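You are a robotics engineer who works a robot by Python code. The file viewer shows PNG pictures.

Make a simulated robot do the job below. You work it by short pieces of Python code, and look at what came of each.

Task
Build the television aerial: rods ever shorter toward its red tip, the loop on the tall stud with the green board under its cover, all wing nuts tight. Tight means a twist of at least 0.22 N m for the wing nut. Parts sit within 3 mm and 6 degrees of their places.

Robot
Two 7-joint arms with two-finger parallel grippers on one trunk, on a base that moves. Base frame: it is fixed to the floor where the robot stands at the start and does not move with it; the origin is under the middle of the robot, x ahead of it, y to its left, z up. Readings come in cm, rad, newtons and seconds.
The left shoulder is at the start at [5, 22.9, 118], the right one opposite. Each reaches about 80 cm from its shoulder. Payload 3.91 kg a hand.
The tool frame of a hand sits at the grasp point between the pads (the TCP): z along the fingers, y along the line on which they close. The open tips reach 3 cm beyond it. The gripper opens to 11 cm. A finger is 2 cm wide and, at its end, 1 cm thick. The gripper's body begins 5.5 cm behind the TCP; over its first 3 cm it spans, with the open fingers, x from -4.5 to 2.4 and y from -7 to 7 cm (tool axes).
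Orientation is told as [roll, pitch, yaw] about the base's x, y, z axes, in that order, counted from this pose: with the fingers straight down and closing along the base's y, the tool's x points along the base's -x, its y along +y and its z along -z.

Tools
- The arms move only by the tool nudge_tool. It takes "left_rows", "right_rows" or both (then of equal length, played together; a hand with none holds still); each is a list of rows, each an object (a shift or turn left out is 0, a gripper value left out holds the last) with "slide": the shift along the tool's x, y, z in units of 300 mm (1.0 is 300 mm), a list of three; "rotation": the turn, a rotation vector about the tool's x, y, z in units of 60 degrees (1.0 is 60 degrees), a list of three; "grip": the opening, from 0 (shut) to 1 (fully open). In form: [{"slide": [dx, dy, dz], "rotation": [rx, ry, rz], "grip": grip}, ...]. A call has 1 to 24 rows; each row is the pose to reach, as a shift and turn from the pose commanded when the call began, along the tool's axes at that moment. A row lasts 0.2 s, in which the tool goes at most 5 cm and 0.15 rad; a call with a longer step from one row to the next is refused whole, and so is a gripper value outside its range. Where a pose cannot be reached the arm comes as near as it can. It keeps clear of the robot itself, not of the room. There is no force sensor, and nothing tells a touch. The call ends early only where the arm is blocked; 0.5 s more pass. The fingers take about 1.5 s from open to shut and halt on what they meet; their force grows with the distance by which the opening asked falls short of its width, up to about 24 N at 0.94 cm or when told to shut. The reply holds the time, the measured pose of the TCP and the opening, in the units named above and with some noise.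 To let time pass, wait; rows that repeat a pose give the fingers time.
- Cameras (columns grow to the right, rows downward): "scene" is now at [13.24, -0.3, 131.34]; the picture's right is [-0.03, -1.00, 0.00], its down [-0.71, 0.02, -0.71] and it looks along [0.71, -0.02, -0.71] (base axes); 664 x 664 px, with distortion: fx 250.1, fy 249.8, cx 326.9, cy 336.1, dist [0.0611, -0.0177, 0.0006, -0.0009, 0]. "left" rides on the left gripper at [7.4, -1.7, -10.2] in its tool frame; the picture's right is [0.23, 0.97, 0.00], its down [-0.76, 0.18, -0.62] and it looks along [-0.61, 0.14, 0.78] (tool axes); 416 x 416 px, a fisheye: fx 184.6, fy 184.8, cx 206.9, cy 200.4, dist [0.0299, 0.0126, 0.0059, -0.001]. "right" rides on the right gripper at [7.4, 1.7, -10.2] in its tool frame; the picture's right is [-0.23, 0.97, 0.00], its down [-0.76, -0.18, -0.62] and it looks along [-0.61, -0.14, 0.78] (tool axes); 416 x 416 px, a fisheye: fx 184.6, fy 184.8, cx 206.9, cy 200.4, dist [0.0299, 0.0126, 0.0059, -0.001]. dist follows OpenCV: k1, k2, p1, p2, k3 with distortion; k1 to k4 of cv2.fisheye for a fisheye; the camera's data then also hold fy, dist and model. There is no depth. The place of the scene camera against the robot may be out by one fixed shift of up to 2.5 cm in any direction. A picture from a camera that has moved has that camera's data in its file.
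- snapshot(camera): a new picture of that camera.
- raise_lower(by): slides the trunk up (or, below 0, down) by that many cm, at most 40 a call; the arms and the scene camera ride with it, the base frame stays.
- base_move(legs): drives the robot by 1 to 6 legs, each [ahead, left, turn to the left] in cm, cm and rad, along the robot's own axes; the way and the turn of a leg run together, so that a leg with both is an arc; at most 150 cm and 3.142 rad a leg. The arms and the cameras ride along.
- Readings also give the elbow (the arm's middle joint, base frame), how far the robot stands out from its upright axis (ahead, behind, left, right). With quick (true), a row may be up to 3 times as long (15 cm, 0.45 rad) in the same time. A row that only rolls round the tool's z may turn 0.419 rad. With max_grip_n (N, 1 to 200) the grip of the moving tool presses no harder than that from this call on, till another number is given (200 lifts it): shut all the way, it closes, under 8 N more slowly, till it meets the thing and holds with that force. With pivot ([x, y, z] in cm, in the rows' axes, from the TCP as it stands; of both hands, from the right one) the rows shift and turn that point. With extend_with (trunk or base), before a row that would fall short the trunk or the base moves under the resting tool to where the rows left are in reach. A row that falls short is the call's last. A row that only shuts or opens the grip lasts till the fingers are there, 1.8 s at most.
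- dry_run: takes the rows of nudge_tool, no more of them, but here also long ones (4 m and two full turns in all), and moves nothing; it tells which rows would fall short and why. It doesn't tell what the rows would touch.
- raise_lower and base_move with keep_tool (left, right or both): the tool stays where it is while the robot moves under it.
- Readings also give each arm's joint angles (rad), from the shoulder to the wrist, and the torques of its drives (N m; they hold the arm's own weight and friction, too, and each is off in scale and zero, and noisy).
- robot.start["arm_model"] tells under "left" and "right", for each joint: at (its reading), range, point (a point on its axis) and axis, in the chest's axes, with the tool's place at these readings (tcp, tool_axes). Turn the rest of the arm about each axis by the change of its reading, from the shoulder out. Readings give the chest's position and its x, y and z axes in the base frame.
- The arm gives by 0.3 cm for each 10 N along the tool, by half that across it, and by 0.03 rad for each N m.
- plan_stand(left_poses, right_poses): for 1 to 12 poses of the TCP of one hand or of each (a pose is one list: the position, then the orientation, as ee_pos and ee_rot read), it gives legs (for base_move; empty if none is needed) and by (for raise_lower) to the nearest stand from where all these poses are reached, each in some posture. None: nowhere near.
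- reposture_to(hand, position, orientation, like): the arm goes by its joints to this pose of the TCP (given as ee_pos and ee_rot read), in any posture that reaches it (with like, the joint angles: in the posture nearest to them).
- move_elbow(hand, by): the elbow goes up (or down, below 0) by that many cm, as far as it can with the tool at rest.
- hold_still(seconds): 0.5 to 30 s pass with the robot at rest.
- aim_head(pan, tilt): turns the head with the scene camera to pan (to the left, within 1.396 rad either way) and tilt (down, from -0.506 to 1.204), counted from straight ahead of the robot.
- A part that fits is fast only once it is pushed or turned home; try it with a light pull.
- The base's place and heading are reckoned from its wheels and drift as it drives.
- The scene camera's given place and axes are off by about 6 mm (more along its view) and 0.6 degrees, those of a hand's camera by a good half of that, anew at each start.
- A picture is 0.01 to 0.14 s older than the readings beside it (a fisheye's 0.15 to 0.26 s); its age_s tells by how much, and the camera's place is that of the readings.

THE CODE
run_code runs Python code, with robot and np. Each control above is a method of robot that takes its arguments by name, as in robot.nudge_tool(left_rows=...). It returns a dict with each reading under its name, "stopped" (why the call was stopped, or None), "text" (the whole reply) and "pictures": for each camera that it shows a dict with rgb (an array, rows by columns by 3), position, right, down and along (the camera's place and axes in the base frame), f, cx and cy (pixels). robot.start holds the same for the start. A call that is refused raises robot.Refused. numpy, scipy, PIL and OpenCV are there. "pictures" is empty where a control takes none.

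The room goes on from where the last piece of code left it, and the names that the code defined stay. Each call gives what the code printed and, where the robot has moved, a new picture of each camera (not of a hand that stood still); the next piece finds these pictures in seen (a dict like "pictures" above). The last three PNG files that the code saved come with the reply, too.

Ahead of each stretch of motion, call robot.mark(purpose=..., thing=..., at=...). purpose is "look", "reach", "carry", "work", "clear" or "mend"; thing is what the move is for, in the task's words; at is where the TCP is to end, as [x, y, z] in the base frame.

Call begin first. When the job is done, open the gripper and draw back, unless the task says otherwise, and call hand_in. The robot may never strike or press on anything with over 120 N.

Request:
begin()

```text
The code runs in /workdir/runs/start0.
time_s: 0.0
left_ee_pos: [37.65, 17.89, 108.9]
left_ee_rot: [0.0, 0.0, 0.0]
left_finger_gap: 11.0
left_joint angles: [1.602, 0.838, -1.26, 2.073, -1.386, 1.852, -1.876]
left_joint torques: [10.02, 0.22, 5.34, -1.01, 0.15, 0.08, 0.21]
left_elbow: [27.35, 44.82, 119.34]
right_ee_pos: [33.12, -11.73, 113.69]
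right_ee_rot: [-0.001, -0.001, 0.001]
right_finger_gap: 11.02
right_joint angles: [1.587, 0.592, -1.052, 2.107, -1.271, 2.011, -1.555]
right_joint torques: [11.7, 0.21, 4.33, -1.4, 0.03, 0.01, -0.05]
right_elbow: [31.54, -38.58, 119.44]
trunk travel left (down, up): [-40.0, 10.3]
robot x, y, heading: [0.2, -0.26, 0.0]
stands out: [42.1, 29.5, 51.3, 45.6]
chest position: [0.04, -0.06, 118.06]
chest axes: [[1.0, 0.0, 0.0], [0.0, 1.0, 0.0], [0.0, 0.0, 1.0]]
head pan, tilt: [-0.03, 0.787]
at 0 s; pictures: scene, right, left
```

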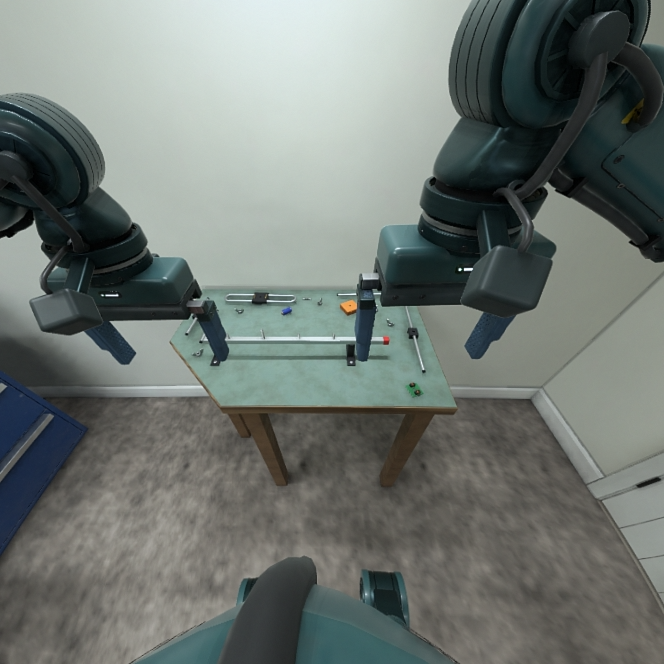

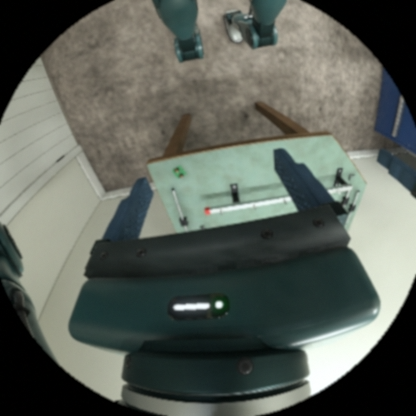

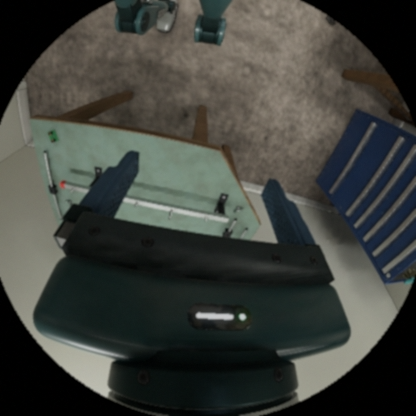

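```python
import cv2, json
from PIL import Image
print(robot.start.keys())
for k,v in robot.start.items():
    if k not in ('pictures',): print(k, v if k!='text' else '')
for k,v in robot.start['pictures'].items():
    print(k,{a:(b if a!='rgb' else b.shape) for a,b in v.items()})
def crop(p,box,s,name):
    im=Image.fromarray(p['rgb'] if isinstance(p,dict) else p).crop(box)
    im=im.resize((int(im.width*s),int(im.height*s)),Image.BICUBIC); im.save(name)
crop(robot.start['pictures']['scene'],(160,270,470,430),4,'a.png')
import os; print(os.getcwd(), os.listdir('.'))
```

```text
dict_keys(['stopped', 'text', 'time_s', 'left_ee_pos', 'left_ee_rot', 'left_finger_gap', 'left_joint angles', 'left_joint torques', 'left_elbow', 'right_ee_pos', 'right_ee_rot', 'right_finger_gap', 'right_joint angles', 'right_joint torques', 'right_elbow', 'trunk travel left (down, up)', 'robot x, y, heading', 'stands out', 'chest position', 'chest axes', 'head pan, tilt', 'pictures', 'arm_model'])
stopped None
text 
time_s 0.0
left_ee_pos [37.65, 17.89, 108.9]
left_ee_rot [0.0, 0.0, 0.0]
left_finger_gap 11.0
left_joint angles [1.602, 0.838, -1.26, 2.073, -1.386, 1.852, -1.876]
left_joint torques [10.02, 0.22, 5.34, -1.01, 0.15, 0.08, 0.21]
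left_elbow [27.35, 44.82, 119.34]
right_ee_pos [33.12, -11.73, 113.69]
right_ee_rot [-0.001, -0.001, 0.001]
right_finger_gap 11.02
right_joint angles [1.587, 0.592, -1.052, 2.107, -1.271, 2.011, -1.555]
right_joint torques [11.7, 0.21, 4.33, -1.4, 0.03, 0.01, -0.05]
right_elbow [31.54, -38.58, 119.44]
trunk travel left (down, up) [-40.0, 10.3]
robot x, y, heading [0.2, -0.26, 0.0]
stands out [42.1, 29.5, 51.3, 45.6]
chest position [0.04, -0.06, 118.06]
chest axes [[1.0, 0.0, 0.0], [0.0, 1.0, 0.0], [0.0, 0.0, 1.0]]
head pan, tilt [-0.03, 0.787]
arm_model {'left': {'at': [1.60239, 0.83863, -1.2603, 2.07397, -1.38597, 1.85127, -1.87536], 'range': [[-1.15192, 2.96706], [-0.40143, 2.56563], [-2.56563, 2.56563], [0.03491, 2.51327], [-2.86234, 2.86234], [-2.00713, 2.00713], [-3.00197, 3.00197]], 'point': [[5.0, 16.46, 0.0], [5.0, 22.9, 0.0], [11.21, 29.82, 0.2], [27.11, 44.68, 1.31], [31.73, 36.57, 4.32], [37.64, 17.88, 9.97], [37.64, 17.88, 4.47]], 'axis': [[0.0, -1.0, 0.0], [-0.0316, 0.0, 0.9995], [-0.6682, -0.7437, -0.0211], [0.2572, -0.2043, -0.9445], [-0.2893, 0.9163, -0.2769], [0.9536, 0.3011, -0.0001], [0.0, 0.0002, 1.0]], 'slides': [False, False, False, False, False, False, False], 'tcp': [37.64, 17.88, -9.03], 'tool_axes': [[-1.0, -0.0012, 0.0], [-0.0012, 1.0, -0.0002], [0.0, -0.0002, -1.0]]}, 'right': {'at': [1.58598, 0.59097, -1.05313, 2.10591, -1.27112, 2.00992, -1.55509], 'range': [[-1.15192, 2.96706], [-0.40143, 2.56563], [-2.56563, 2.56563], [0.03491, 2.51327], [-2.86234, 2.86234], [-2.00713, 2.00713], [-3.00197, 3.00197]], 'point': [[5.0, -16.46, 0.0], [5.0, -22.9, 0.0], [12.72, -28.08, 0.12], [31.69, -38.73, 1.4], [33.48, -30.27, 6.02], [33.2, -11.81, 14.7], [33.2, -11.81, 9.2]], 'axis': [[0.0, -1.0, 0.0], [0.0153, 0.0, -0.9999], [0.8303, -0.5572, 0.0127], [-0.289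, -0.4109, 0.8647], [-0.0134, 0.9048, 0.4255], [-0.9999, -0.0149, 0.0002], [-0.0002, 0.0004, -1.0]], 'slides': [False, False, False, False, False, False, False], 'tcp': [33.2, -11.8, -4.3], 'tool_axes': [[-1.0, 0.0008, 0.0002], [0.0008, 1.0, 0.0004], [-0.0002, 0.0004, -1.0]]}}
scene {'position': array([ 13.24,  -0.3 , 131.34]), 'right': array([-0.0295, -0.9996,  0.    ]), 'down': array([-0.7076,  0.0208, -0.7063]), 'along': array([ 0.706 , -0.0208, -0.7079]), 'f': 250.1, 'cx': 326.9, 'cy': 336.1, 'fy': 249.8, 'dist': array([ 0.0611, -0.0177,  0.0006, -0.0009,  0.    ]), 'model': 'radial', 'age_s': 0.023, 'rgb': (664, 664, 3)}
right {'position': array([ 25.99,  -9.91, 123.92]), 'right': array([ 0.2285,  0.9736, -0.    ]), 'down': array([ 0.7611, -0.1786,  0.6237]), 'along': array([ 0.6071, -0.1425, -0.7817]), 'f': 184.6, 'cx': 206.9, 'cy': 200.4, 'fy': 184.8, 'dist': array([ 0.0299,  0.0126,  0.0059, -0.001 ]), 'model': 'fisheye', 'age_s': 0.225, 'rgb': (416, 416, 3)}
left {'position': array([ 30.23,  16.1 , 119.05]), 'right': array([-0.2279,  0.9737, -0.001 ]), 'down': array([0.7612, 0.1789, 0.6234]), 'along': array([ 0.6071,  0.1413, -0.7819]), 'f': 184.6, 'cx': 206.9, 'cy': 200.4, 'fy': 184.8, 'dist': array([ 0.0299,  0.0126,  0.0059, -0.001 ]), 'model': 'fisheye', 'age_s': 0.198, 'rgb': (416, 416, 3)}
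/workdir/runs/start0 ['now.json', '.link', '.new', 'a.png', '.mark', '.shown', 'printed.txt', 'pics']
at 0 s; pictures: a.png
```

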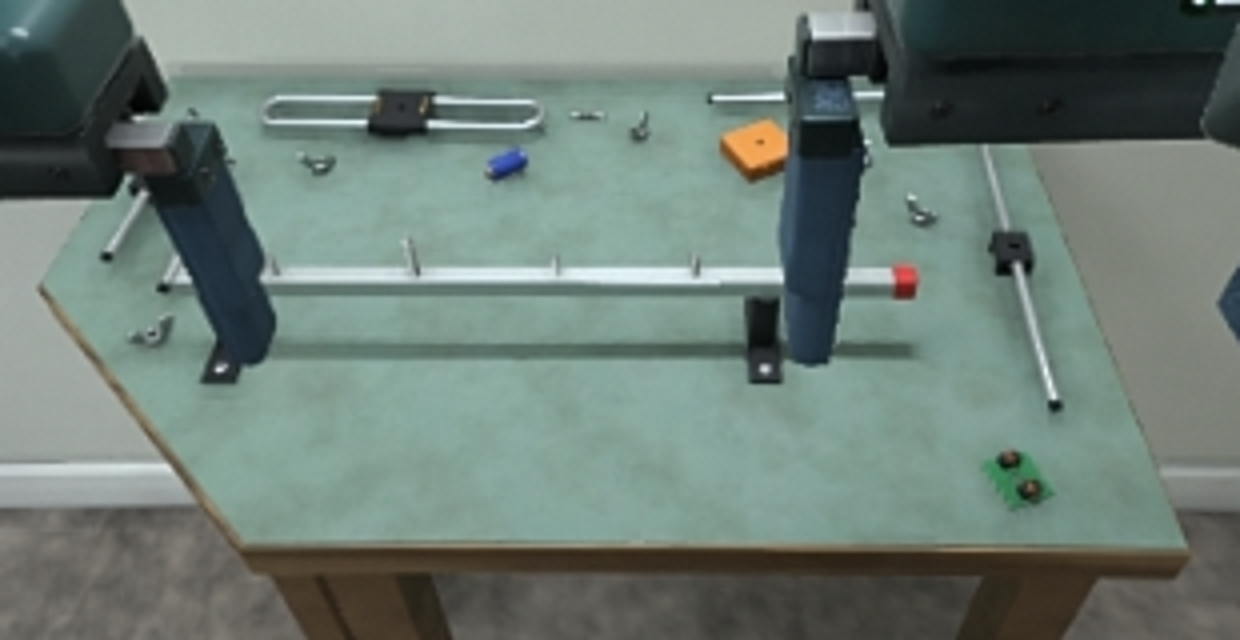

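```python
from scipy.spatial.transform import Rotation as Rot
from scipy.optimize import least_squares
np.set_printoptions(precision=3,suppress=True,linewidth=160)
def Kof(p): return np.array([[p['f'],0,p['cx']],[0,p['fy'],p['cy']],[0,0,1.]])
def Rof(p):
    R=np.stack([p['right'],p['down'],p['along']],1)
    u,s,vt=np.linalg.svd(R); return u@vt
def ray_c(p,uv):
    uv=np.array(uv,float).reshape(-1,1,2)
    if p['model']=='fisheye':
        xd=(uv[:,0,0]-p['cx'])/p['f']; yd=(uv[:,0,1]-p['cy'])/p['fy']
        td=np.hypot(xd,yd); t=td.copy(); k=p['dist']
        for _ in range(20):
            t=t-(t*(1+k[0]*t**2+k[1]*t**4+k[2]*t**6+k[3]*t**8)-td)/(1+3*k[0]*t**2+5*k[1]*t**4+7*k[2]*t**6+9*k[3]*t**8)
        s=np.sin(t)/np.maximum(td,1e-9)
        return np.stack([xd*s,yd*s,np.cos(t)],1)
    n=cv2.undistortPointsIter(uv,Kof(p),np.array(p['dist']),None,None,(3,100,1e-9)).reshape(-1,2)
    d=np.c_[n,np.ones(len(n))]; return d/np.linalg.norm(d,axis=1)[:,None]
def ray(p,uv):
    d=ray_c(p,uv)@Rof(p).T
    return d[0] if np.ndim(uv)==1 else d
def proj_c(p,c):
    k=p['dist']
    if p['model']=='fisheye':
        r=np.hypot(c[:,0],c[:,1]); t=np.arctan2(r,c[:,2]); td=t*(1+k[0]*t**2+k[1]*t**4+k[2]*t**6+k[3]*t**8)
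        s=td/np.maximum(r,1e-9); x=c[:,0]*s;y=c[:,1]*s
    else:
        x0=c[:,0]/c[:,2];y0=c[:,1]/c[:,2];r2=x0*x0+y0*y0;g=1+k[0]*r2+k[1]*r2*r2+k[4]*r2**3
        x=x0*g+2*k[2]*x0*y0+k[3]*(r2+2*x0*x0); y=y0*g+k[2]*(r2+2*y0*y0)+2*k[3]*x0*y0
    return np.stack([p['f']*x+p['cx'],p['fy']*y+p['cy']],1)
def proj(p,X):
    X=np.array(X,float); c=(X.reshape(-1,3)-p['position'])@Rof(p)
    o=proj_c(p,c); return o[0] if X.ndim==1 else o
def onz(p,uv,z):
    d=ray(p,uv); t=(z-p['position'][2])/d[...,2]
    return p['position']+d*np.expand_dims(t,-1)
def tri(obs):
    A=np.zeros((3,3));b=np.zeros(3)
    for p,uv in obs:
        d=ray(p,uv);M=np.eye(3)-np.outer(d,d);A+=M;b+=M@p['position']
    X=np.linalg.solve(A,b)
    return X,[np.round(proj(p,X)-uv,1).tolist() for p,uv in obs]
from PIL import ImageDraw
def crop(p,box,s,name=None,grid=10,pts=None):
    a=p['rgb'] if isinstance(p,dict) else p
    im=Image.fromarray(a.astype(np.uint8)).crop(box)
    im=im.resize((int(im.width*s),int(im.height*s)),Image.BICUBIC)
    d=ImageDraw.Draw(im)
    if grid:
        for x in range(-(-box[0]//grid)*grid,box[2],grid):
            X=(x+.5-box[0])*s; d.line([X,0,X,6],fill=(255,255,0)); d.text((X-8,7),str(x),fill=(255,255,0))
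        for y in range(-(-box[1]//grid)*grid,box[3],grid):
            Y=(y+.5-box[1])*s; d.line([0,Y,6,Y],fill=(255,255,0)); d.text((8,Y-5),str(y),fill=(255,255,0))
    if pts is not None:
        for u,v in pts:
            X=(u+.5-box[0])*s;Y=(v+.5-box[1])*s; d.ellipse([X-1.5,Y-1.5,X+1.5,Y+1.5],fill=(255,0,255))
    if name: im.save(name)
    return im
P0=robot.start['pictures']
crop(P0['right'],(140,120,375,250),5,'a.png',20)
crop(P0['left'],(25,105,270,250),5,'b.png',20)
S=P0['scene']
print(onz(S,[283,485],0),onz(S,[387,487],0))
print(tri([(S,[386,340]),(P0['right'],[207,211]),(P0['left'],[62,185])]))
print(tri([(S,[414,389]),(P0['right'],[179,173]),(P0['left'],[53,135])]))
```

```text
[48.205 18.794  0.   ] [ 46.044 -28.766   0.   ]
(array([ 61.115, -18.068,  83.049]), [[0.9, -4.4], [0.2, -1.4], [1.1, -2.6]])
(array([ 50.011, -24.227,  76.057]), [[0.7, -4.7], [-0.5, -2.9], [1.2, -0.9]])
at 0 s; pictures: a.png, b.png
```

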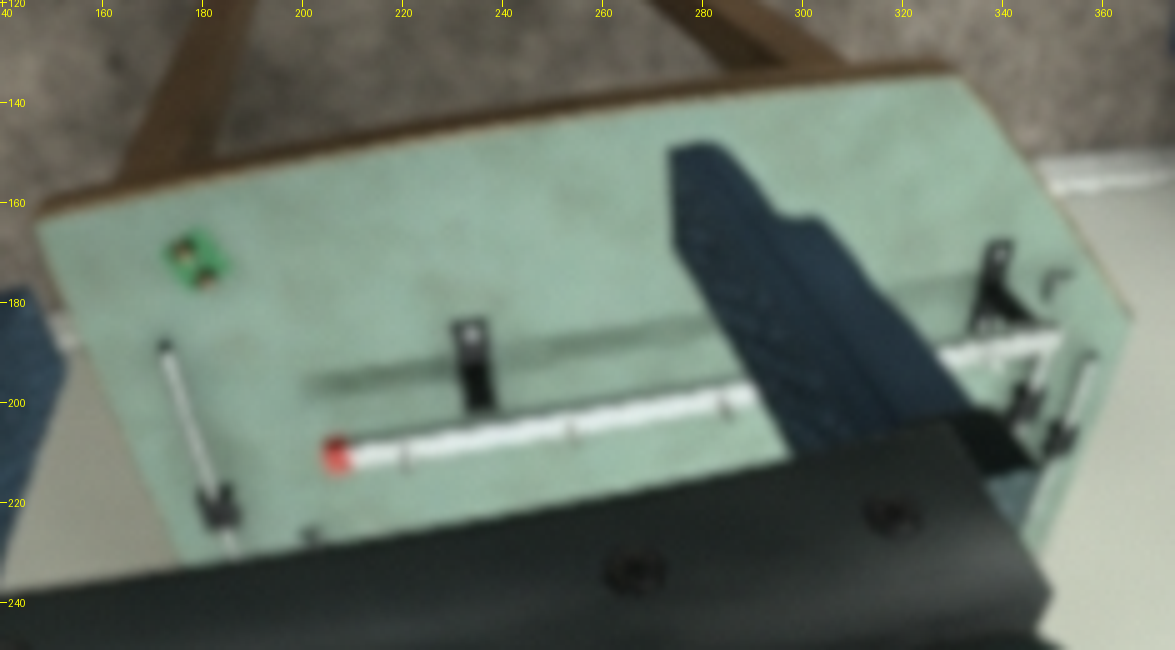

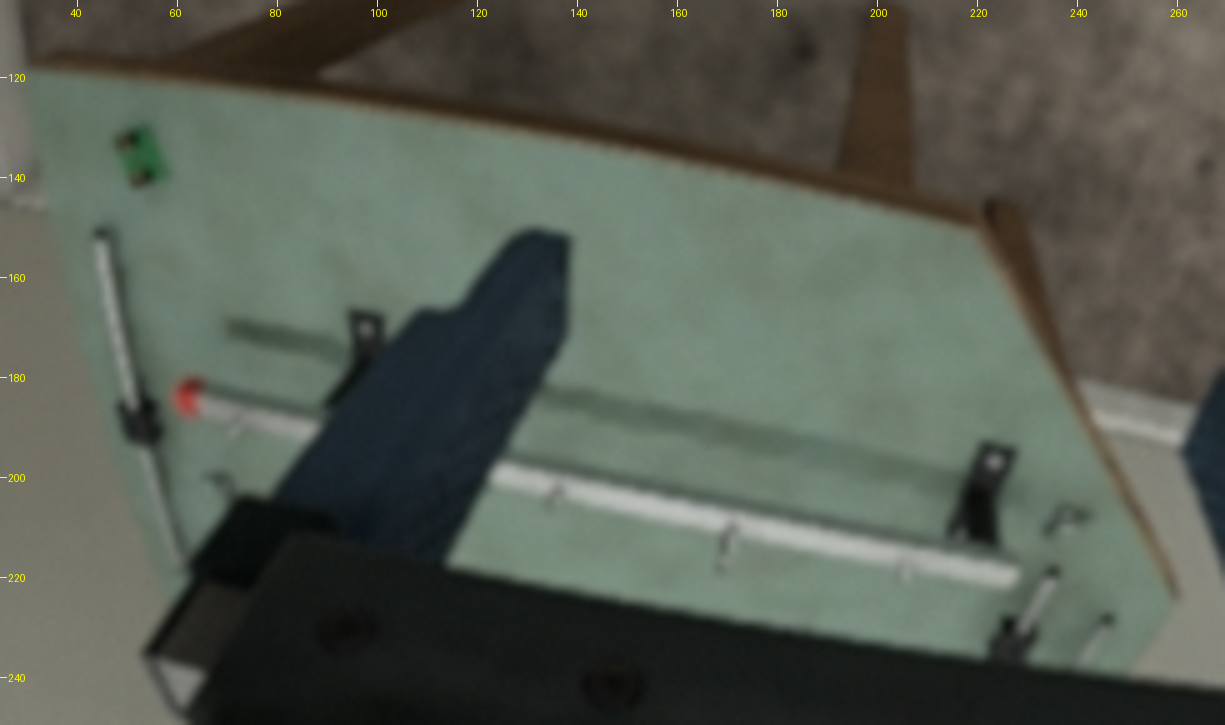

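```python
R0=P0['right'];L0=P0['left']
def c2(box,s,x,y): return [box[0]+x/s-.5, box[1]+y/s-.5]
bs=(160,270);br=(140,120);bl=(25,105)
pts={'red':([905,282],[337,455],[187,397]),
'screwR':([764,369],[471,333],[366,329]),
'screwL':([221,369],[998,254],[994,460]),
'cornerFR':([1188,549],[37,217],[28,70]),
'cornerFL':([245,546],[950,73],[980,228]),
'cornerL':([41,288],[1132,317],[1178,598]),
'rodRend':([1055,405],[165,346],[101,234]),
'board':([1018,478],[196,260],[141,156]),
'rodLend':([106,256],[1090,355],[1107,620])}
for k,(a,b,c) in pts.items():
    o=[(S,c2(bs,4,*a)),(R0,c2(br,5,*b)),(L0,c2(bl,5,*c))]
    print(k,tri(o),tri(o[1:]))
for k,a in {'loop':(402,112),'loopL':(263,112),'loopR':(545,112),'blue':(507,163),'cover':(757,150),'n1':(150,332),'n2':(317,163),'n3':(588,116),'n4':(640,127),'n5':(920,211),'n6':(866,155),'rodR':(1011,252),'rodfar':(708,99),'backL':(170,77),'backR':(1000,77)}.items():
    print(k,onz(S,c2(bs,4,*a),75.5))
```

```text
red (array([ 60.836, -17.989,  83.138]), [[1.1, -3.9], [0.3, -1.5], [1.0, -2.1]]) (array([ 61.181, -18.149,  83.54 ]), [[0.1, 0.4], [0.1, -0.4]])
screwR (array([58.582, -8.844, 76.828]), [[1.9, -3.6], [0.7, -1.1], [1.5, -2.2]]) (array([58.916, -9.126, 77.218]), [[0.1, 0.6], [0.1, -0.7]])
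screwL (array([60.366, 28.89 , 75.991]), [[4.4, -3.3], [0.9, -1.0], [2.9, -1.6]]) (array([60.317, 27.977, 76.843]), [[0.1, 0.5], [0.1, -0.6]])
cornerFR (array([ 45.061, -33.099,  75.54 ]), [[-0.3, -4.8], [-0.9, -1.0], [1.5, -2.5]]) (array([ 45.189, -32.439,  76.768]), [[0.1, 0.7], [0.1, -0.7]])
cornerFL (array([47.735, 24.662, 73.418]), [[4.5, -3.4], [0.6, -1.1], [3.0, -1.2]]) (array([47.77 , 23.805, 74.403]), [[0.0, 0.3], [0.1, -0.3]])
cornerL (array([69.736, 45.354, 74.875]), [[4.0, -2.6], [0.5, -0.4], [2.5, -1.5]]) (array([68.966, 43.72 , 76.314]), [[0.2, 0.6], [0.1, -0.8]])
rodRend (array([ 54.663, -27.649,  77.347]), [[0.5, -4.0], [-0.3, -1.4], [1.1, -1.9]]) (array([ 54.828, -27.478,  78.094]), [[0.0, 0.3], [0.1, -0.3]])
board (array([ 49.891, -24.2  ,  76.105]), [[0.8, -4.5], [-0.3, -1.7], [1.4, -1.9]]) (array([ 50.093, -24.058,  76.94 ]), [[0.0, 0.1], [0.0, -0.1]])
rodLend (array([71.203, 40.195, 76.637]), [[4.7, -2.3], [1.0, -0.4], [2.6, -1.4]]) (array([70.772, 38.923, 77.585]), [[0.2, 0.7], [0.1, -0.8]])
loop [89.874 22.218 75.5  ]
loopL [90.129 34.846 75.5  ]
loopR [89.564  9.034 75.5  ]
blue [82.171 11.93  75.5  ]
cover [ 83.367 -10.162  75.5  ]
n1 [63.299 36.112 75.5  ]
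n2 [82.58 28.38 75.5 ]
n3 [88.842  5.028 75.5  ]
n4 [87.039  0.232 75.5  ]
n5 [ 74.835 -22.956  75.5  ]
n6 [ 82.354 -19.724  75.5  ]
rodR [ 69.757 -29.13   75.5  ]
rodfar [91.19  -6.231 75.5  ]
backL [95.885 44.899 75.5  ]
backR [ 93.802 -34.536  75.5  ]
at 0 s; pictures: none, as the robot has not moved
```

```python
AM=robot.start['arm_model']
RD=np.diag([-1.,1,-1])
def Rtool(rpy): return Rot.from_euler('xyz',rpy).as_matrix()@RD
def rpy_of(R): return Rot.from_matrix(R@RD.T).as_euler('xyz')
def fk(side,q,elb=False):
    m=AM[side];R=np.eye(3);t=np.zeros(3);E=None
    for i in range(7):
        a=np.array(m['axis'][i]);a=a/np.linalg.norm(a);p=np.array(m['point'][i])
        if i==3:E=R@p+t
        Ri=Rot.from_rotvec(a*(q[i]-m['at'][i])).as_matrix()
        t=t+R@(p-Ri@p);R=R@Ri
    o=(R@np.array(m['tcp'])+t, R@np.array(m['tool_axes']).T)
    return o+(E,) if elb else o
for uv in [(380,572),(250,580)]:
    print(onz(S,uv,10),onz(S,uv,20))
print(onz(S,(300,557),80),onz(S,(300,557),110))
Lp=[[90,22,77,0,0,-1.57],[78,33,77,0,0,0],[82,40,77,0,0,0],[63,36,77,0,0,0],[62,26,88,0,0,0],[62,15,90,0,0,0]]
Rp=[[91,-18,77,0,0,1.57],[70,-29,77,0,0,0],[50,-24,77,0,0,0],[62,15,90,0,0,0],[87,0,77,0,0,0],[62,-13,88,0,0,0]]
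print(robot.plan_stand(left_poses=Lp,right_poses=Rp))
```

```text
[ 18.458 -18.892  10.   ] [ 18.028 -17.36   20.   ]
[17.964 25.619 10.   ] [17.575 23.483 20.   ]
[17.383  3.62  80.   ] [ 14.962   1.329 110.   ]
{'stopped': None, 'text': 'legs: None\nby: None', 'legs': None, 'by': None, 'pictures': {}}
at 0 s; pictures: scene
```

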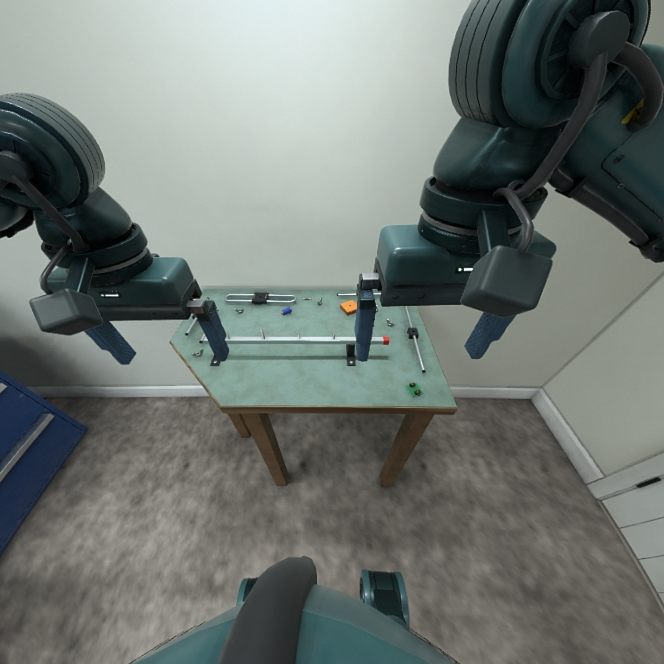

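```python
def ps(l=None,r=None):
    kw={}
    if l: kw['left_poses']=l
    if r: kw['right_poses']=r
    o=robot.plan_stand(**kw); return o['legs'],o['by']
for p in Lp: print('L',p,ps(l=[p]))
for p in Rp: print('R',p,ps(r=[p]))
for x in (78,80,82,84,86,88): print(x,ps(l=[[x,22,77,0,0,0]]),ps(r=[[x,-18,77,0,0,0]]))
crop(R0,(120,0,330,160),5,'a.png',20)
crop(L0,(20,0,270,170),4,'b.png',20)
crop(S,(180,380,470,640),4,'c.png',20)
for uv in [(533,399),(590,490),(86,428),(100,395),(5,550),(245,437)]: print(uv,onz(S,uv,0))
```

```text
L [90, 22, 77, 0, 0, -1.57] ([[22.5, 0.0, 0.0], [0.0, 0.0, -1.047]], -10.0)
L [78, 33, 77, 0, 0, 0] ([[22.5, 0.0, 0.0], [0.0, 0.0, -0.262]], -10.0)
L [82, 40, 77, 0, 0, 0] ([[22.5, 0.0, 0.0], [0.0, 0.0, -0.524]], -20.0)
L [63, 36, 77, 0, 0, 0] ([[15.0, 7.5, 0.0]], 0.0)
L [62, 26, 88, 0, 0, 0] ([[15.0, 0.0, 0.0]], 0.0)
L [62, 15, 90, 0, 0, 0] ([[15.0, 0.0, 0.0]], 0.0)
R [91, -18, 77, 0, 0, 1.57] ([[22.5, 0.0, 0.0], [0.0, 0.0, 1.047]], -10.0)
R [70, -29, 77, 0, 0, 0] ([[22.5, 0.0, 0.0]], 0.0)
R [50, -24, 77, 0, 0, 0] ([], -10.0)
R [62, 15, 90, 0, 0, 0] ([[15.0, 15.0, 0.0]], 0.0)
R [87, 0, 77, 0, 0, 0] ([[22.5, 0.0, 0.0], [0.0, 0.0, 1.047]], -10.0)
R [62, -13, 88, 0, 0, 0] ([[15.0, 0.0, 0.0]], 0.0)
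78 ([[22.5, 0.0, 0.0], [0.0, 0.0, -0.262]], -10.0) ([[22.5, 0.0, 0.0], [0.0, 0.0, 0.262]], -10.0)
80 ([[22.5, 0.0, 0.0], [0.0, 0.0, -0.262]], -10.0) ([[22.5, 0.0, 0.0], [0.0, 0.0, 0.262]], -10.0)
82 ([[22.5, 0.0, 0.0], [0.0, 0.0, -0.262]], -20.0) ([[22.5, 0.0, 0.0], [0.0, 0.0, 0.262]], -20.0)
84 ([[22.5, 0.0, 0.0], [0.0, 0.0, -0.524]], -10.0) ([[22.5, 0.0, 0.0], [0.0, 0.0, 0.524]], -10.0)
86 ([[22.5, 0.0, 0.0], [0.0, 0.0, -0.524]], -20.0) ([[22.5, 0.0, 0.0], [0.0, 0.0, 0.524]], -10.0)
88 ([[22.5, 0.0, 0.0], [0.0, 0.0, -0.524]], -20.0) ([[22.5, 0.0, 0.0], [0.0, 0.0, 0.524]], -20.0)
(533, 399) [  89.413 -121.799    0.   ]
(590, 490) [  43.842 -118.754    0.   ]
(86, 428) [ 79.766 124.308   0.   ]
(100, 395) [ 99.747 129.163   0.   ]
(5, 550) [ 30.382 124.358   0.   ]
(245, 437) [70.928 40.811  0.   ]
at 0 s; pictures: scene, a.png, b.png, c.png
```

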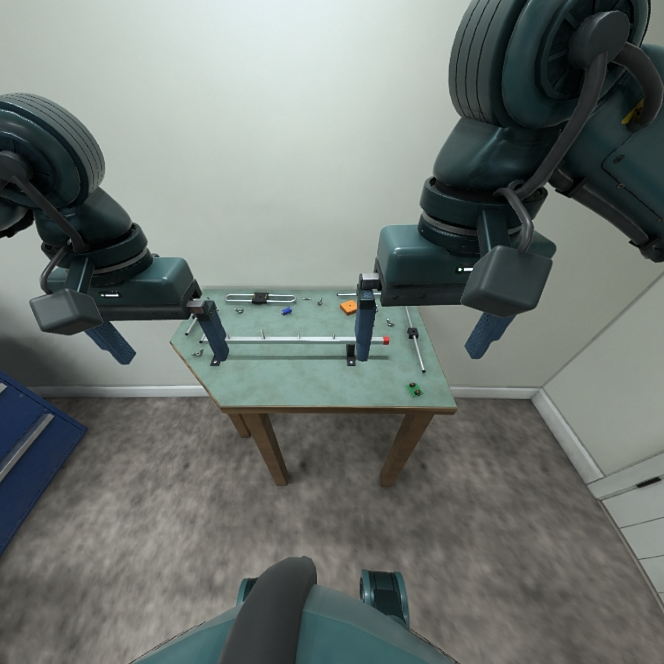

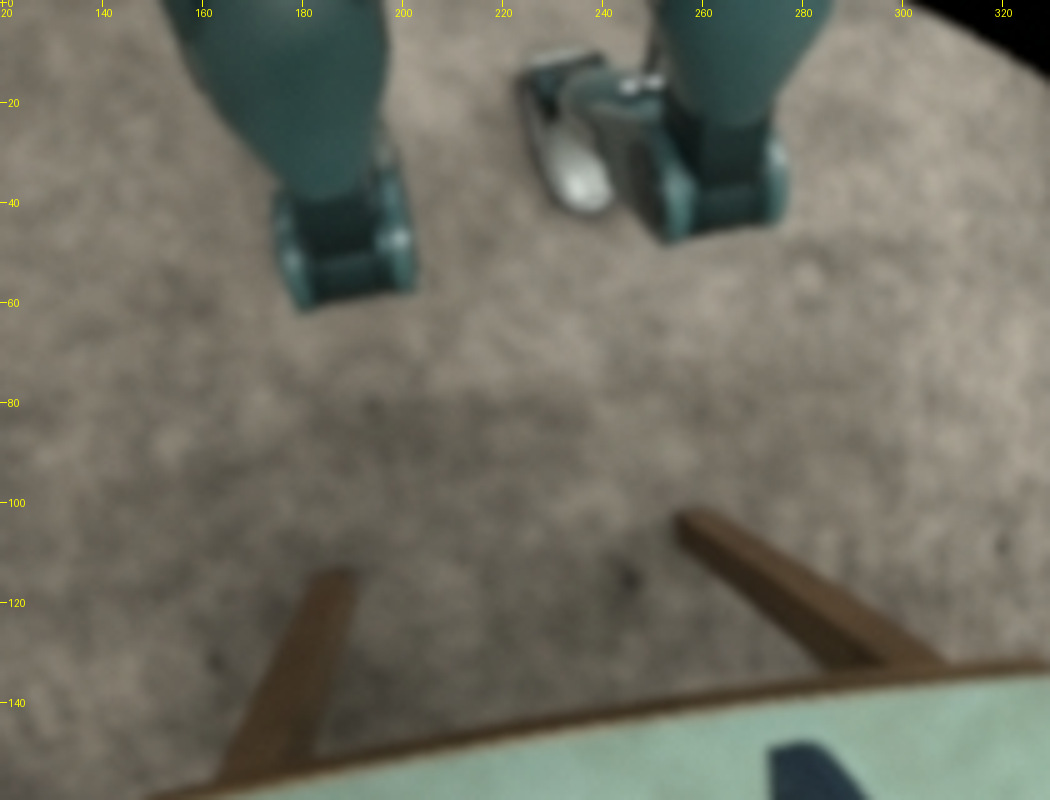

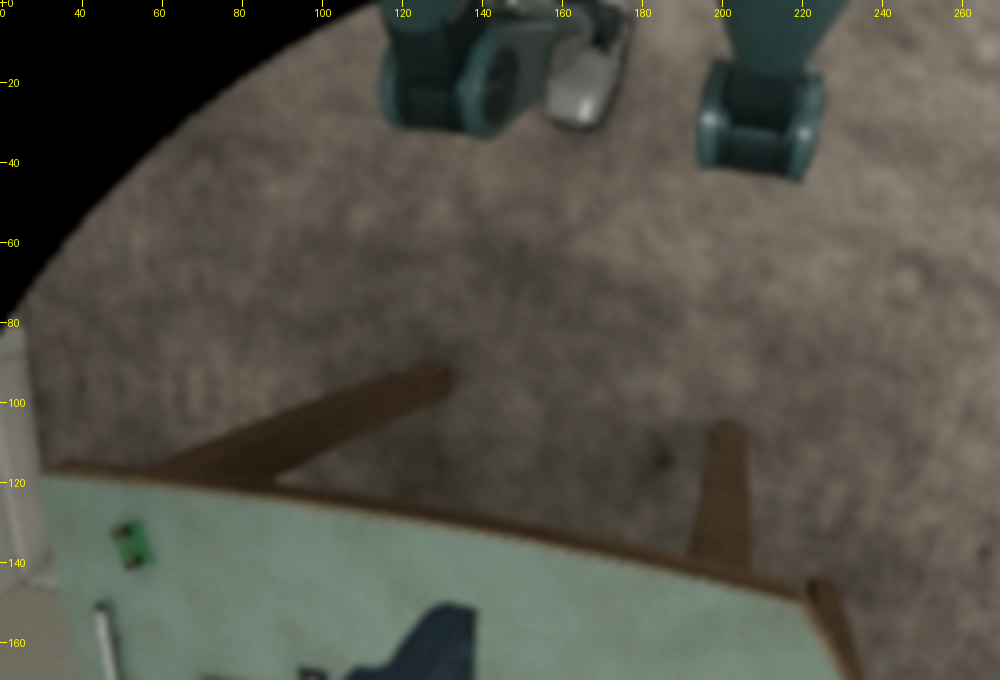

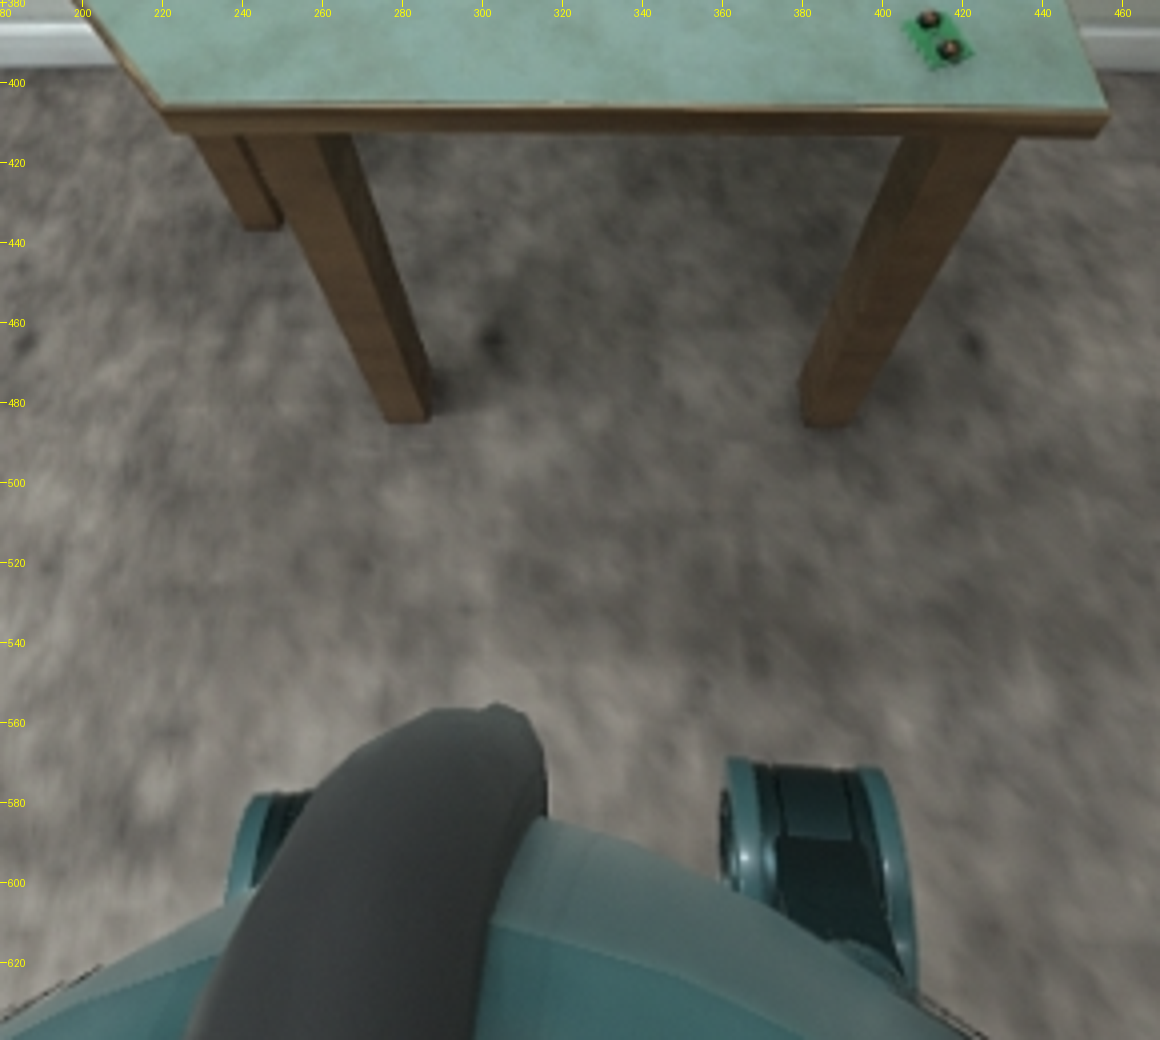

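```python
print('kneeR',tri([(R0,[191,59]),(L0,[128,32])]))
print('kneeL',tri([(R0,[263,46]),(L0,[208,43])]))
print('toe',tri([(R0,[237,42]),(L0,[165,31])]))
print('legR foot',tri([(R0,[186,113]),(L0,[131,92])]))
print('legL foot',tri([(R0,[258,102]),(L0,[202,105])]))
def ik(side,pos,R,q0,chest,yaw=0,w=0.02):
    Rc=Rot.from_euler('z',yaw).as_matrix()
    p=Rc.T@(np.array(pos)-chest);Rt=Rc.T@R
    rg=np.array(AM[side]['range']);q0=np.clip(q0,rg[:,0]+.021,rg[:,1]-.021)
    def f(q):
        a,b=fk(side,q);return np.r_[a-p,20*Rot.from_matrix(b@Rt.T).as_rotvec(),w*(q-q0)]
    s=least_squares(f,q0,bounds=(rg[:,0]+.02,rg[:,1]-.02));return s.x,np.linalg.norm(s.fun[:6])
qL=np.array(AM['left']['at']);qR=np.array(AM['right']['at'])
for zc in (118,108,100):
  for x in (80,83,85,87,89):
    q,e=ik('left',[x,22,78],Rtool([0,0,0]),qL,np.array([22.5,0,zc]));print(zc,x,q,round(e,2))
```

```text
kneeR (array([ 19.165, -14.241,  48.783]), [[0.0, 0.3], [0.1, -0.4]])
kneeL (array([18.789, 13.783, 45.196]), [[-0.0, 0.3], [0.1, -0.3]])
toe (array([18.652,  1.448, 59.202]), [[0.2, 3.2], [0.9, -3.4]])
legR foot (array([ 48.618, -29.559,  -2.562]), [[0.1, 0.8], [0.2, -0.9]])
legL foot (array([48.831, 17.372,  5.849]), [[0.0, 0.0], [0.0, -0.0]])
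118 80 [ 1.185  0.431 -1.558  0.91  -1.763  1.24  -2.633] 0.0
118 83 [ 1.201  0.287 -1.543  0.616 -1.717  1.237 -2.794] 0.0
118 85 [ 1.227  0.113 -1.626  0.262 -1.572  1.212 -2.982] 0.17
118 87 [ 1.233  0.099 -1.634  0.237 -1.571  1.172 -2.982] 1.56
118 89 [ 1.238  0.089 -1.64   0.219 -1.571  1.132 -2.982] 2.96
108 80 [ 1.332  0.538 -1.51   1.131 -1.73   1.428 -2.543] 0.0
108 83 [ 1.35   0.429 -1.511  0.907 -1.71   1.421 -2.659] 0.0
108 85 [ 1.362  0.335 -1.512  0.714 -1.693  1.415 -2.758] 0.0
108 87 [ 1.376  0.189 -1.513  0.415 -1.668  1.405 -2.913] 0.0
108 89 [ 1.396  0.111 -1.607  0.259 -1.571  1.353 -2.982] 1.09
100 80 [ 1.453  0.57  -1.462  1.201 -1.68   1.577 -2.516] 0.0
100 83 [ 1.471  0.468 -1.473  0.989 -1.674  1.566 -2.624] 0.0
100 85 [ 1.484  0.384 -1.482  0.816 -1.668  1.557 -2.712] 0.0
100 87 [ 1.498  0.27  -1.492  0.582 -1.659  1.545 -2.831] 0.0
100 89 [ 1.523  0.12  -1.581  0.276 -1.571  1.506 -2.982] 0.45
at 0 s; pictures: none, as the robot has not moved
```

```python
LOG=[]
def keep(r):
    global ST
    ST={k:v for k,v in r.items() if k not in('pictures','text')}; LOG.append(ST)
    if r.get('stopped'): print('STOPPED',r['stopped'])
    return r
robot.mark(purpose="reach",thing="rods on the table",at=[54,-12,104])
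r=keep(robot.base_move(legs=[[21,0,0]])); print(r['text'])
PA=r['pictures']; print(PA.keys())
r=keep(robot.raise_lower(by=-9)); print(r['text'])
```

```text
time_s: 1.9
left_ee_pos: [58.65, 18.24, 109.03]
left_ee_rot: [0.001, 0.0, 0.008]
left_finger_gap: 11.0
left_joint angles: [1.602, 0.838, -1.26, 2.073, -1.386, 1.852, -1.874]
left_joint torques: [10.19, 0.74, 5.39, -1.12, 0.14, 0.07, 0.19]
left_elbow: [48.03, 45.16, 119.09]
right_ee_pos: [54.42, -11.47, 113.67]
right_ee_rot: [-0.001, -0.002, 0.004]
right_finger_gap: 11.02
right_joint angles: [1.587, 0.592, -1.052, 2.107, -1.271, 2.011, -1.555]
right_joint torques: [12.03, 0.14, 4.35, -1.41, 0.03, 0.02, -0.05]
right_elbow: [53.14, -38.42, 119.3]
trunk travel left (down, up): [-40.0, 10.3]
robot x, y, heading: [21.36, 0.57, 0.004]
stands out: [42.2, 29.5, 51.3, 45.6]
chest position: [21.2, 0.16, 118.03]
chest axes: [[1.0, 0.006, -0.0005], [-0.006, 1.0, 0.0], [0.0005, 0.0, 1.0]]
head pan, tilt: [-0.03, 0.787]
dict_keys([])
time_s: 3.6
left_ee_pos: [58.73, 18.34, 100.01]
left_ee_rot: [0.001, 0.0, 0.008]
left_finger_gap: 11.0
left_joint angles: [1.6, 0.841, -1.265, 2.077, -1.391, 1.845, -1.876]
left_joint torques: [9.58, -0.14, 5.21, -1.49, 0.04, 0.03, 0.14]
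left_elbow: [48.05, 45.15, 110.62]
right_ee_pos: [54.54, -11.4, 104.74]
right_ee_rot: [-0.001, -0.002, 0.004]
right_finger_gap: 11.02
right_joint angles: [1.585, 0.595, -1.059, 2.11, -1.276, 2.004, -1.557]
right_joint torques: [11.21, 0.72, 4.06, -1.02, -0.07, -0.09, -0.07]
right_elbow: [52.84, -38.56, 110.42]
trunk travel left (down, up): [-31.0, 19.3]
robot x, y, heading: [21.41, 0.57, 0.004]
stands out: [42.1, 29.5, 51.3, 45.7]
chest position: [21.08, 0.14, 109.19]
chest axes: [[1.0, 0.006, 0.0], [-0.006, 1.0, 0.0], [0.0, 0.0, 1.0]]
head pan, tilt: [-0.03, 0.787]
at 4 s; pictures: scene, right, left
```

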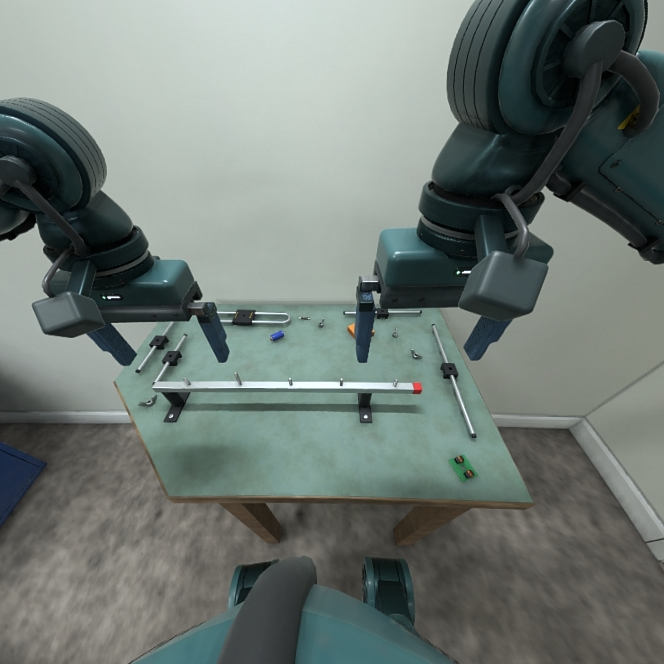

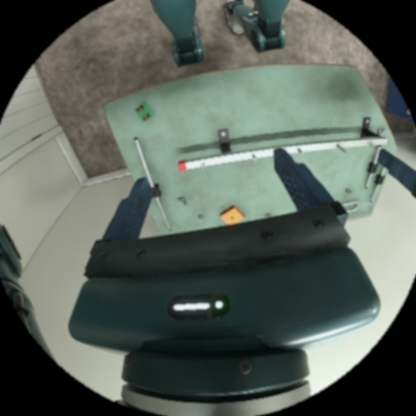

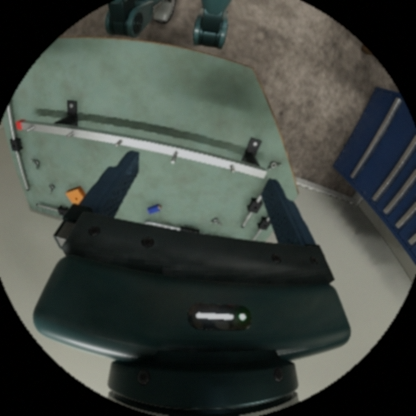

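```python
def snap(cam,n=3):
    ps_=[]
    for i in range(n):
        r=robot.snapshot(camera=cam); ps_.append(r['pictures'][cam])
    p=dict(ps_[-1]); p['rgb']=np.mean([q['rgb'].astype(float) for q in ps_],0)
    for k in ('position','right','down','along'): p[k]=np.mean([q[k] for q in ps_],0)
    p['st']={k:v for k,v in r.items() if k not in('pictures','text')}
    return p
S1=snap('scene',4);R1=snap('right',4);L1=snap('left',4)
print(S1['st'].keys(), S1['position'],L1['position'],R1['position'])
crop(S1,(110,295,320,430),6,'a.png',10)
crop(S1,(290,295,500,490),6,'b.png',10)
crop(R1,(100,85,400,245),4.5,'c.png',20)
```

```text
dict_keys(['stopped', 'taken']) [ 34.43  -0.07 122.62] [ 51.24  16.38 110.2 ] [ 47.12  -9.62 114.89]
at 4 s; pictures: a.png, b.png, c.png
```

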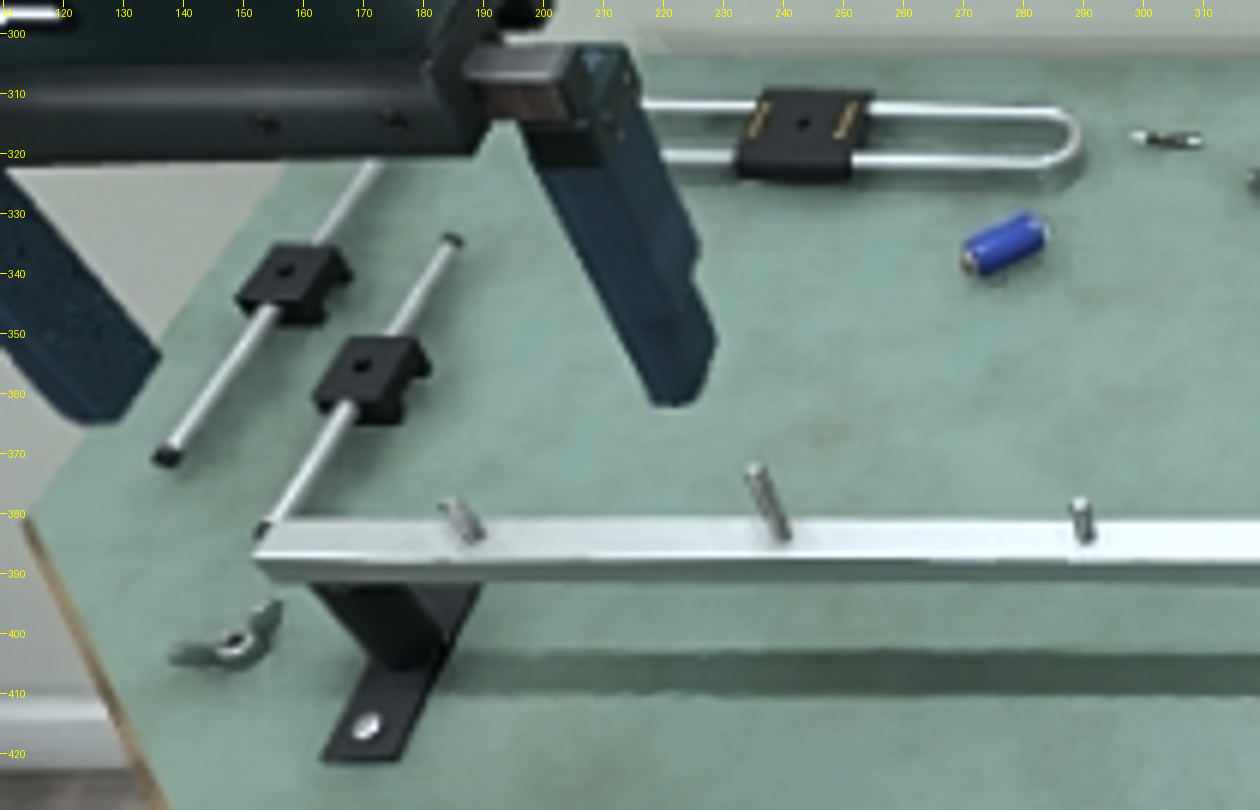

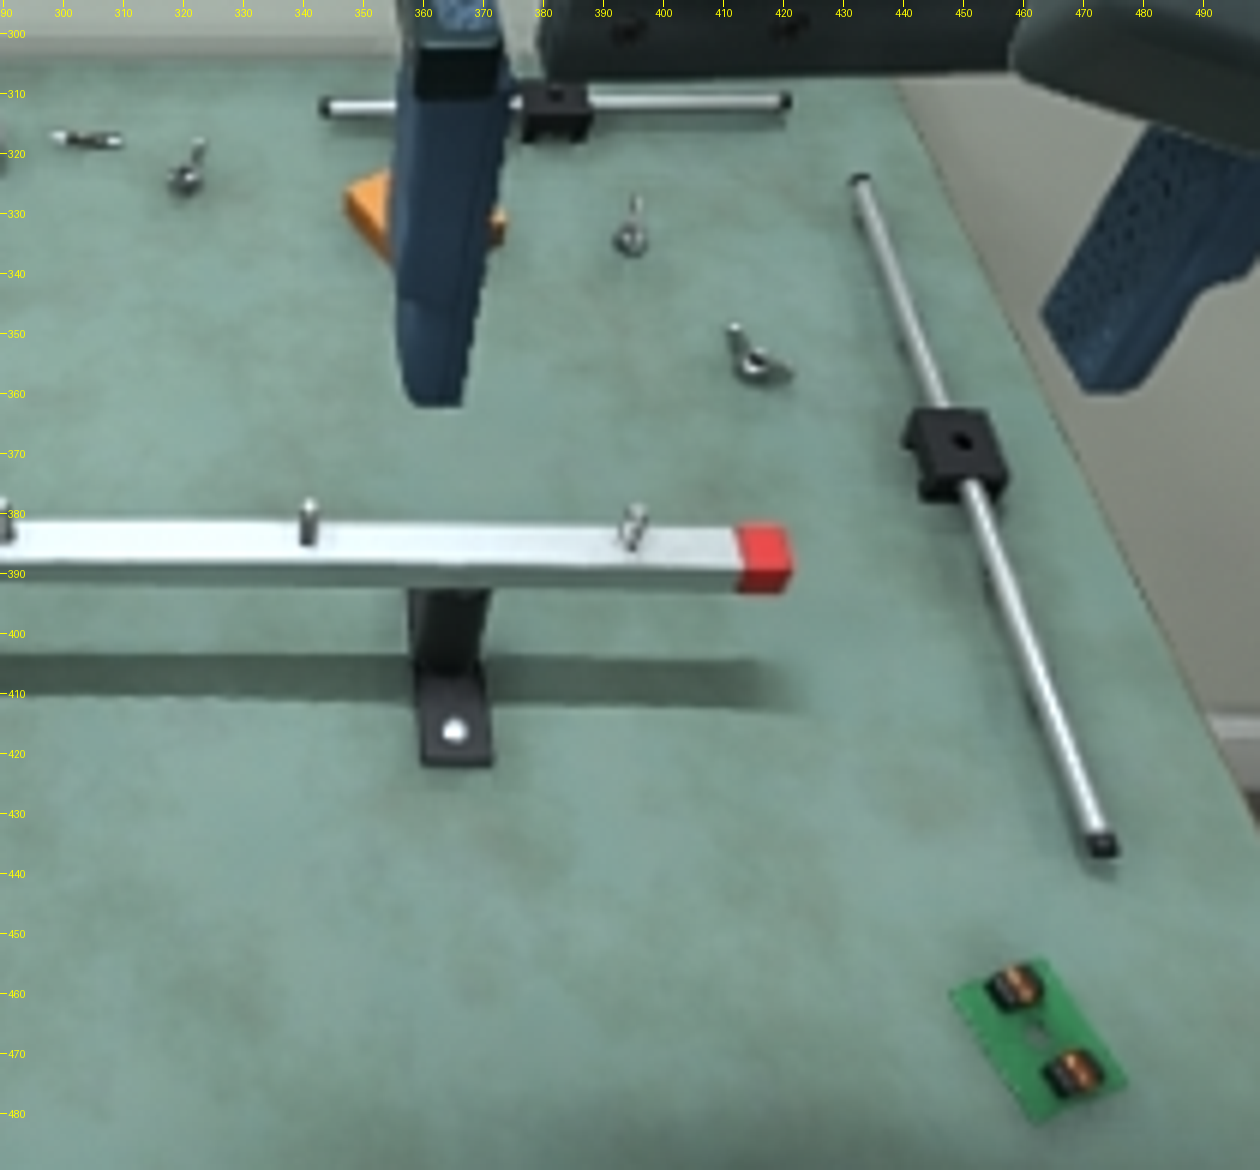

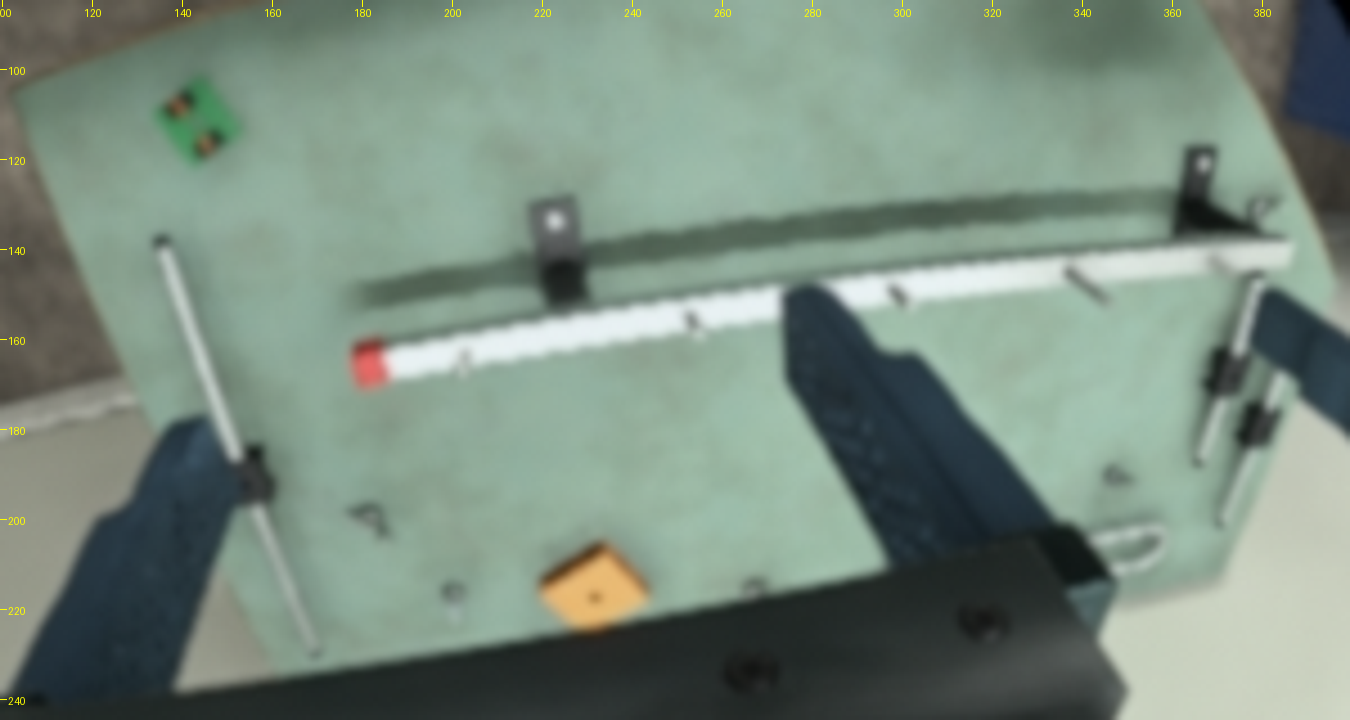

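```python
crop(L1,(0,85,160,235),7,'a.png',10)
crop(L1,(140,120,310,255),7,'b.png',10)
```

```text
at 4 s; pictures: a.png, b.png
```

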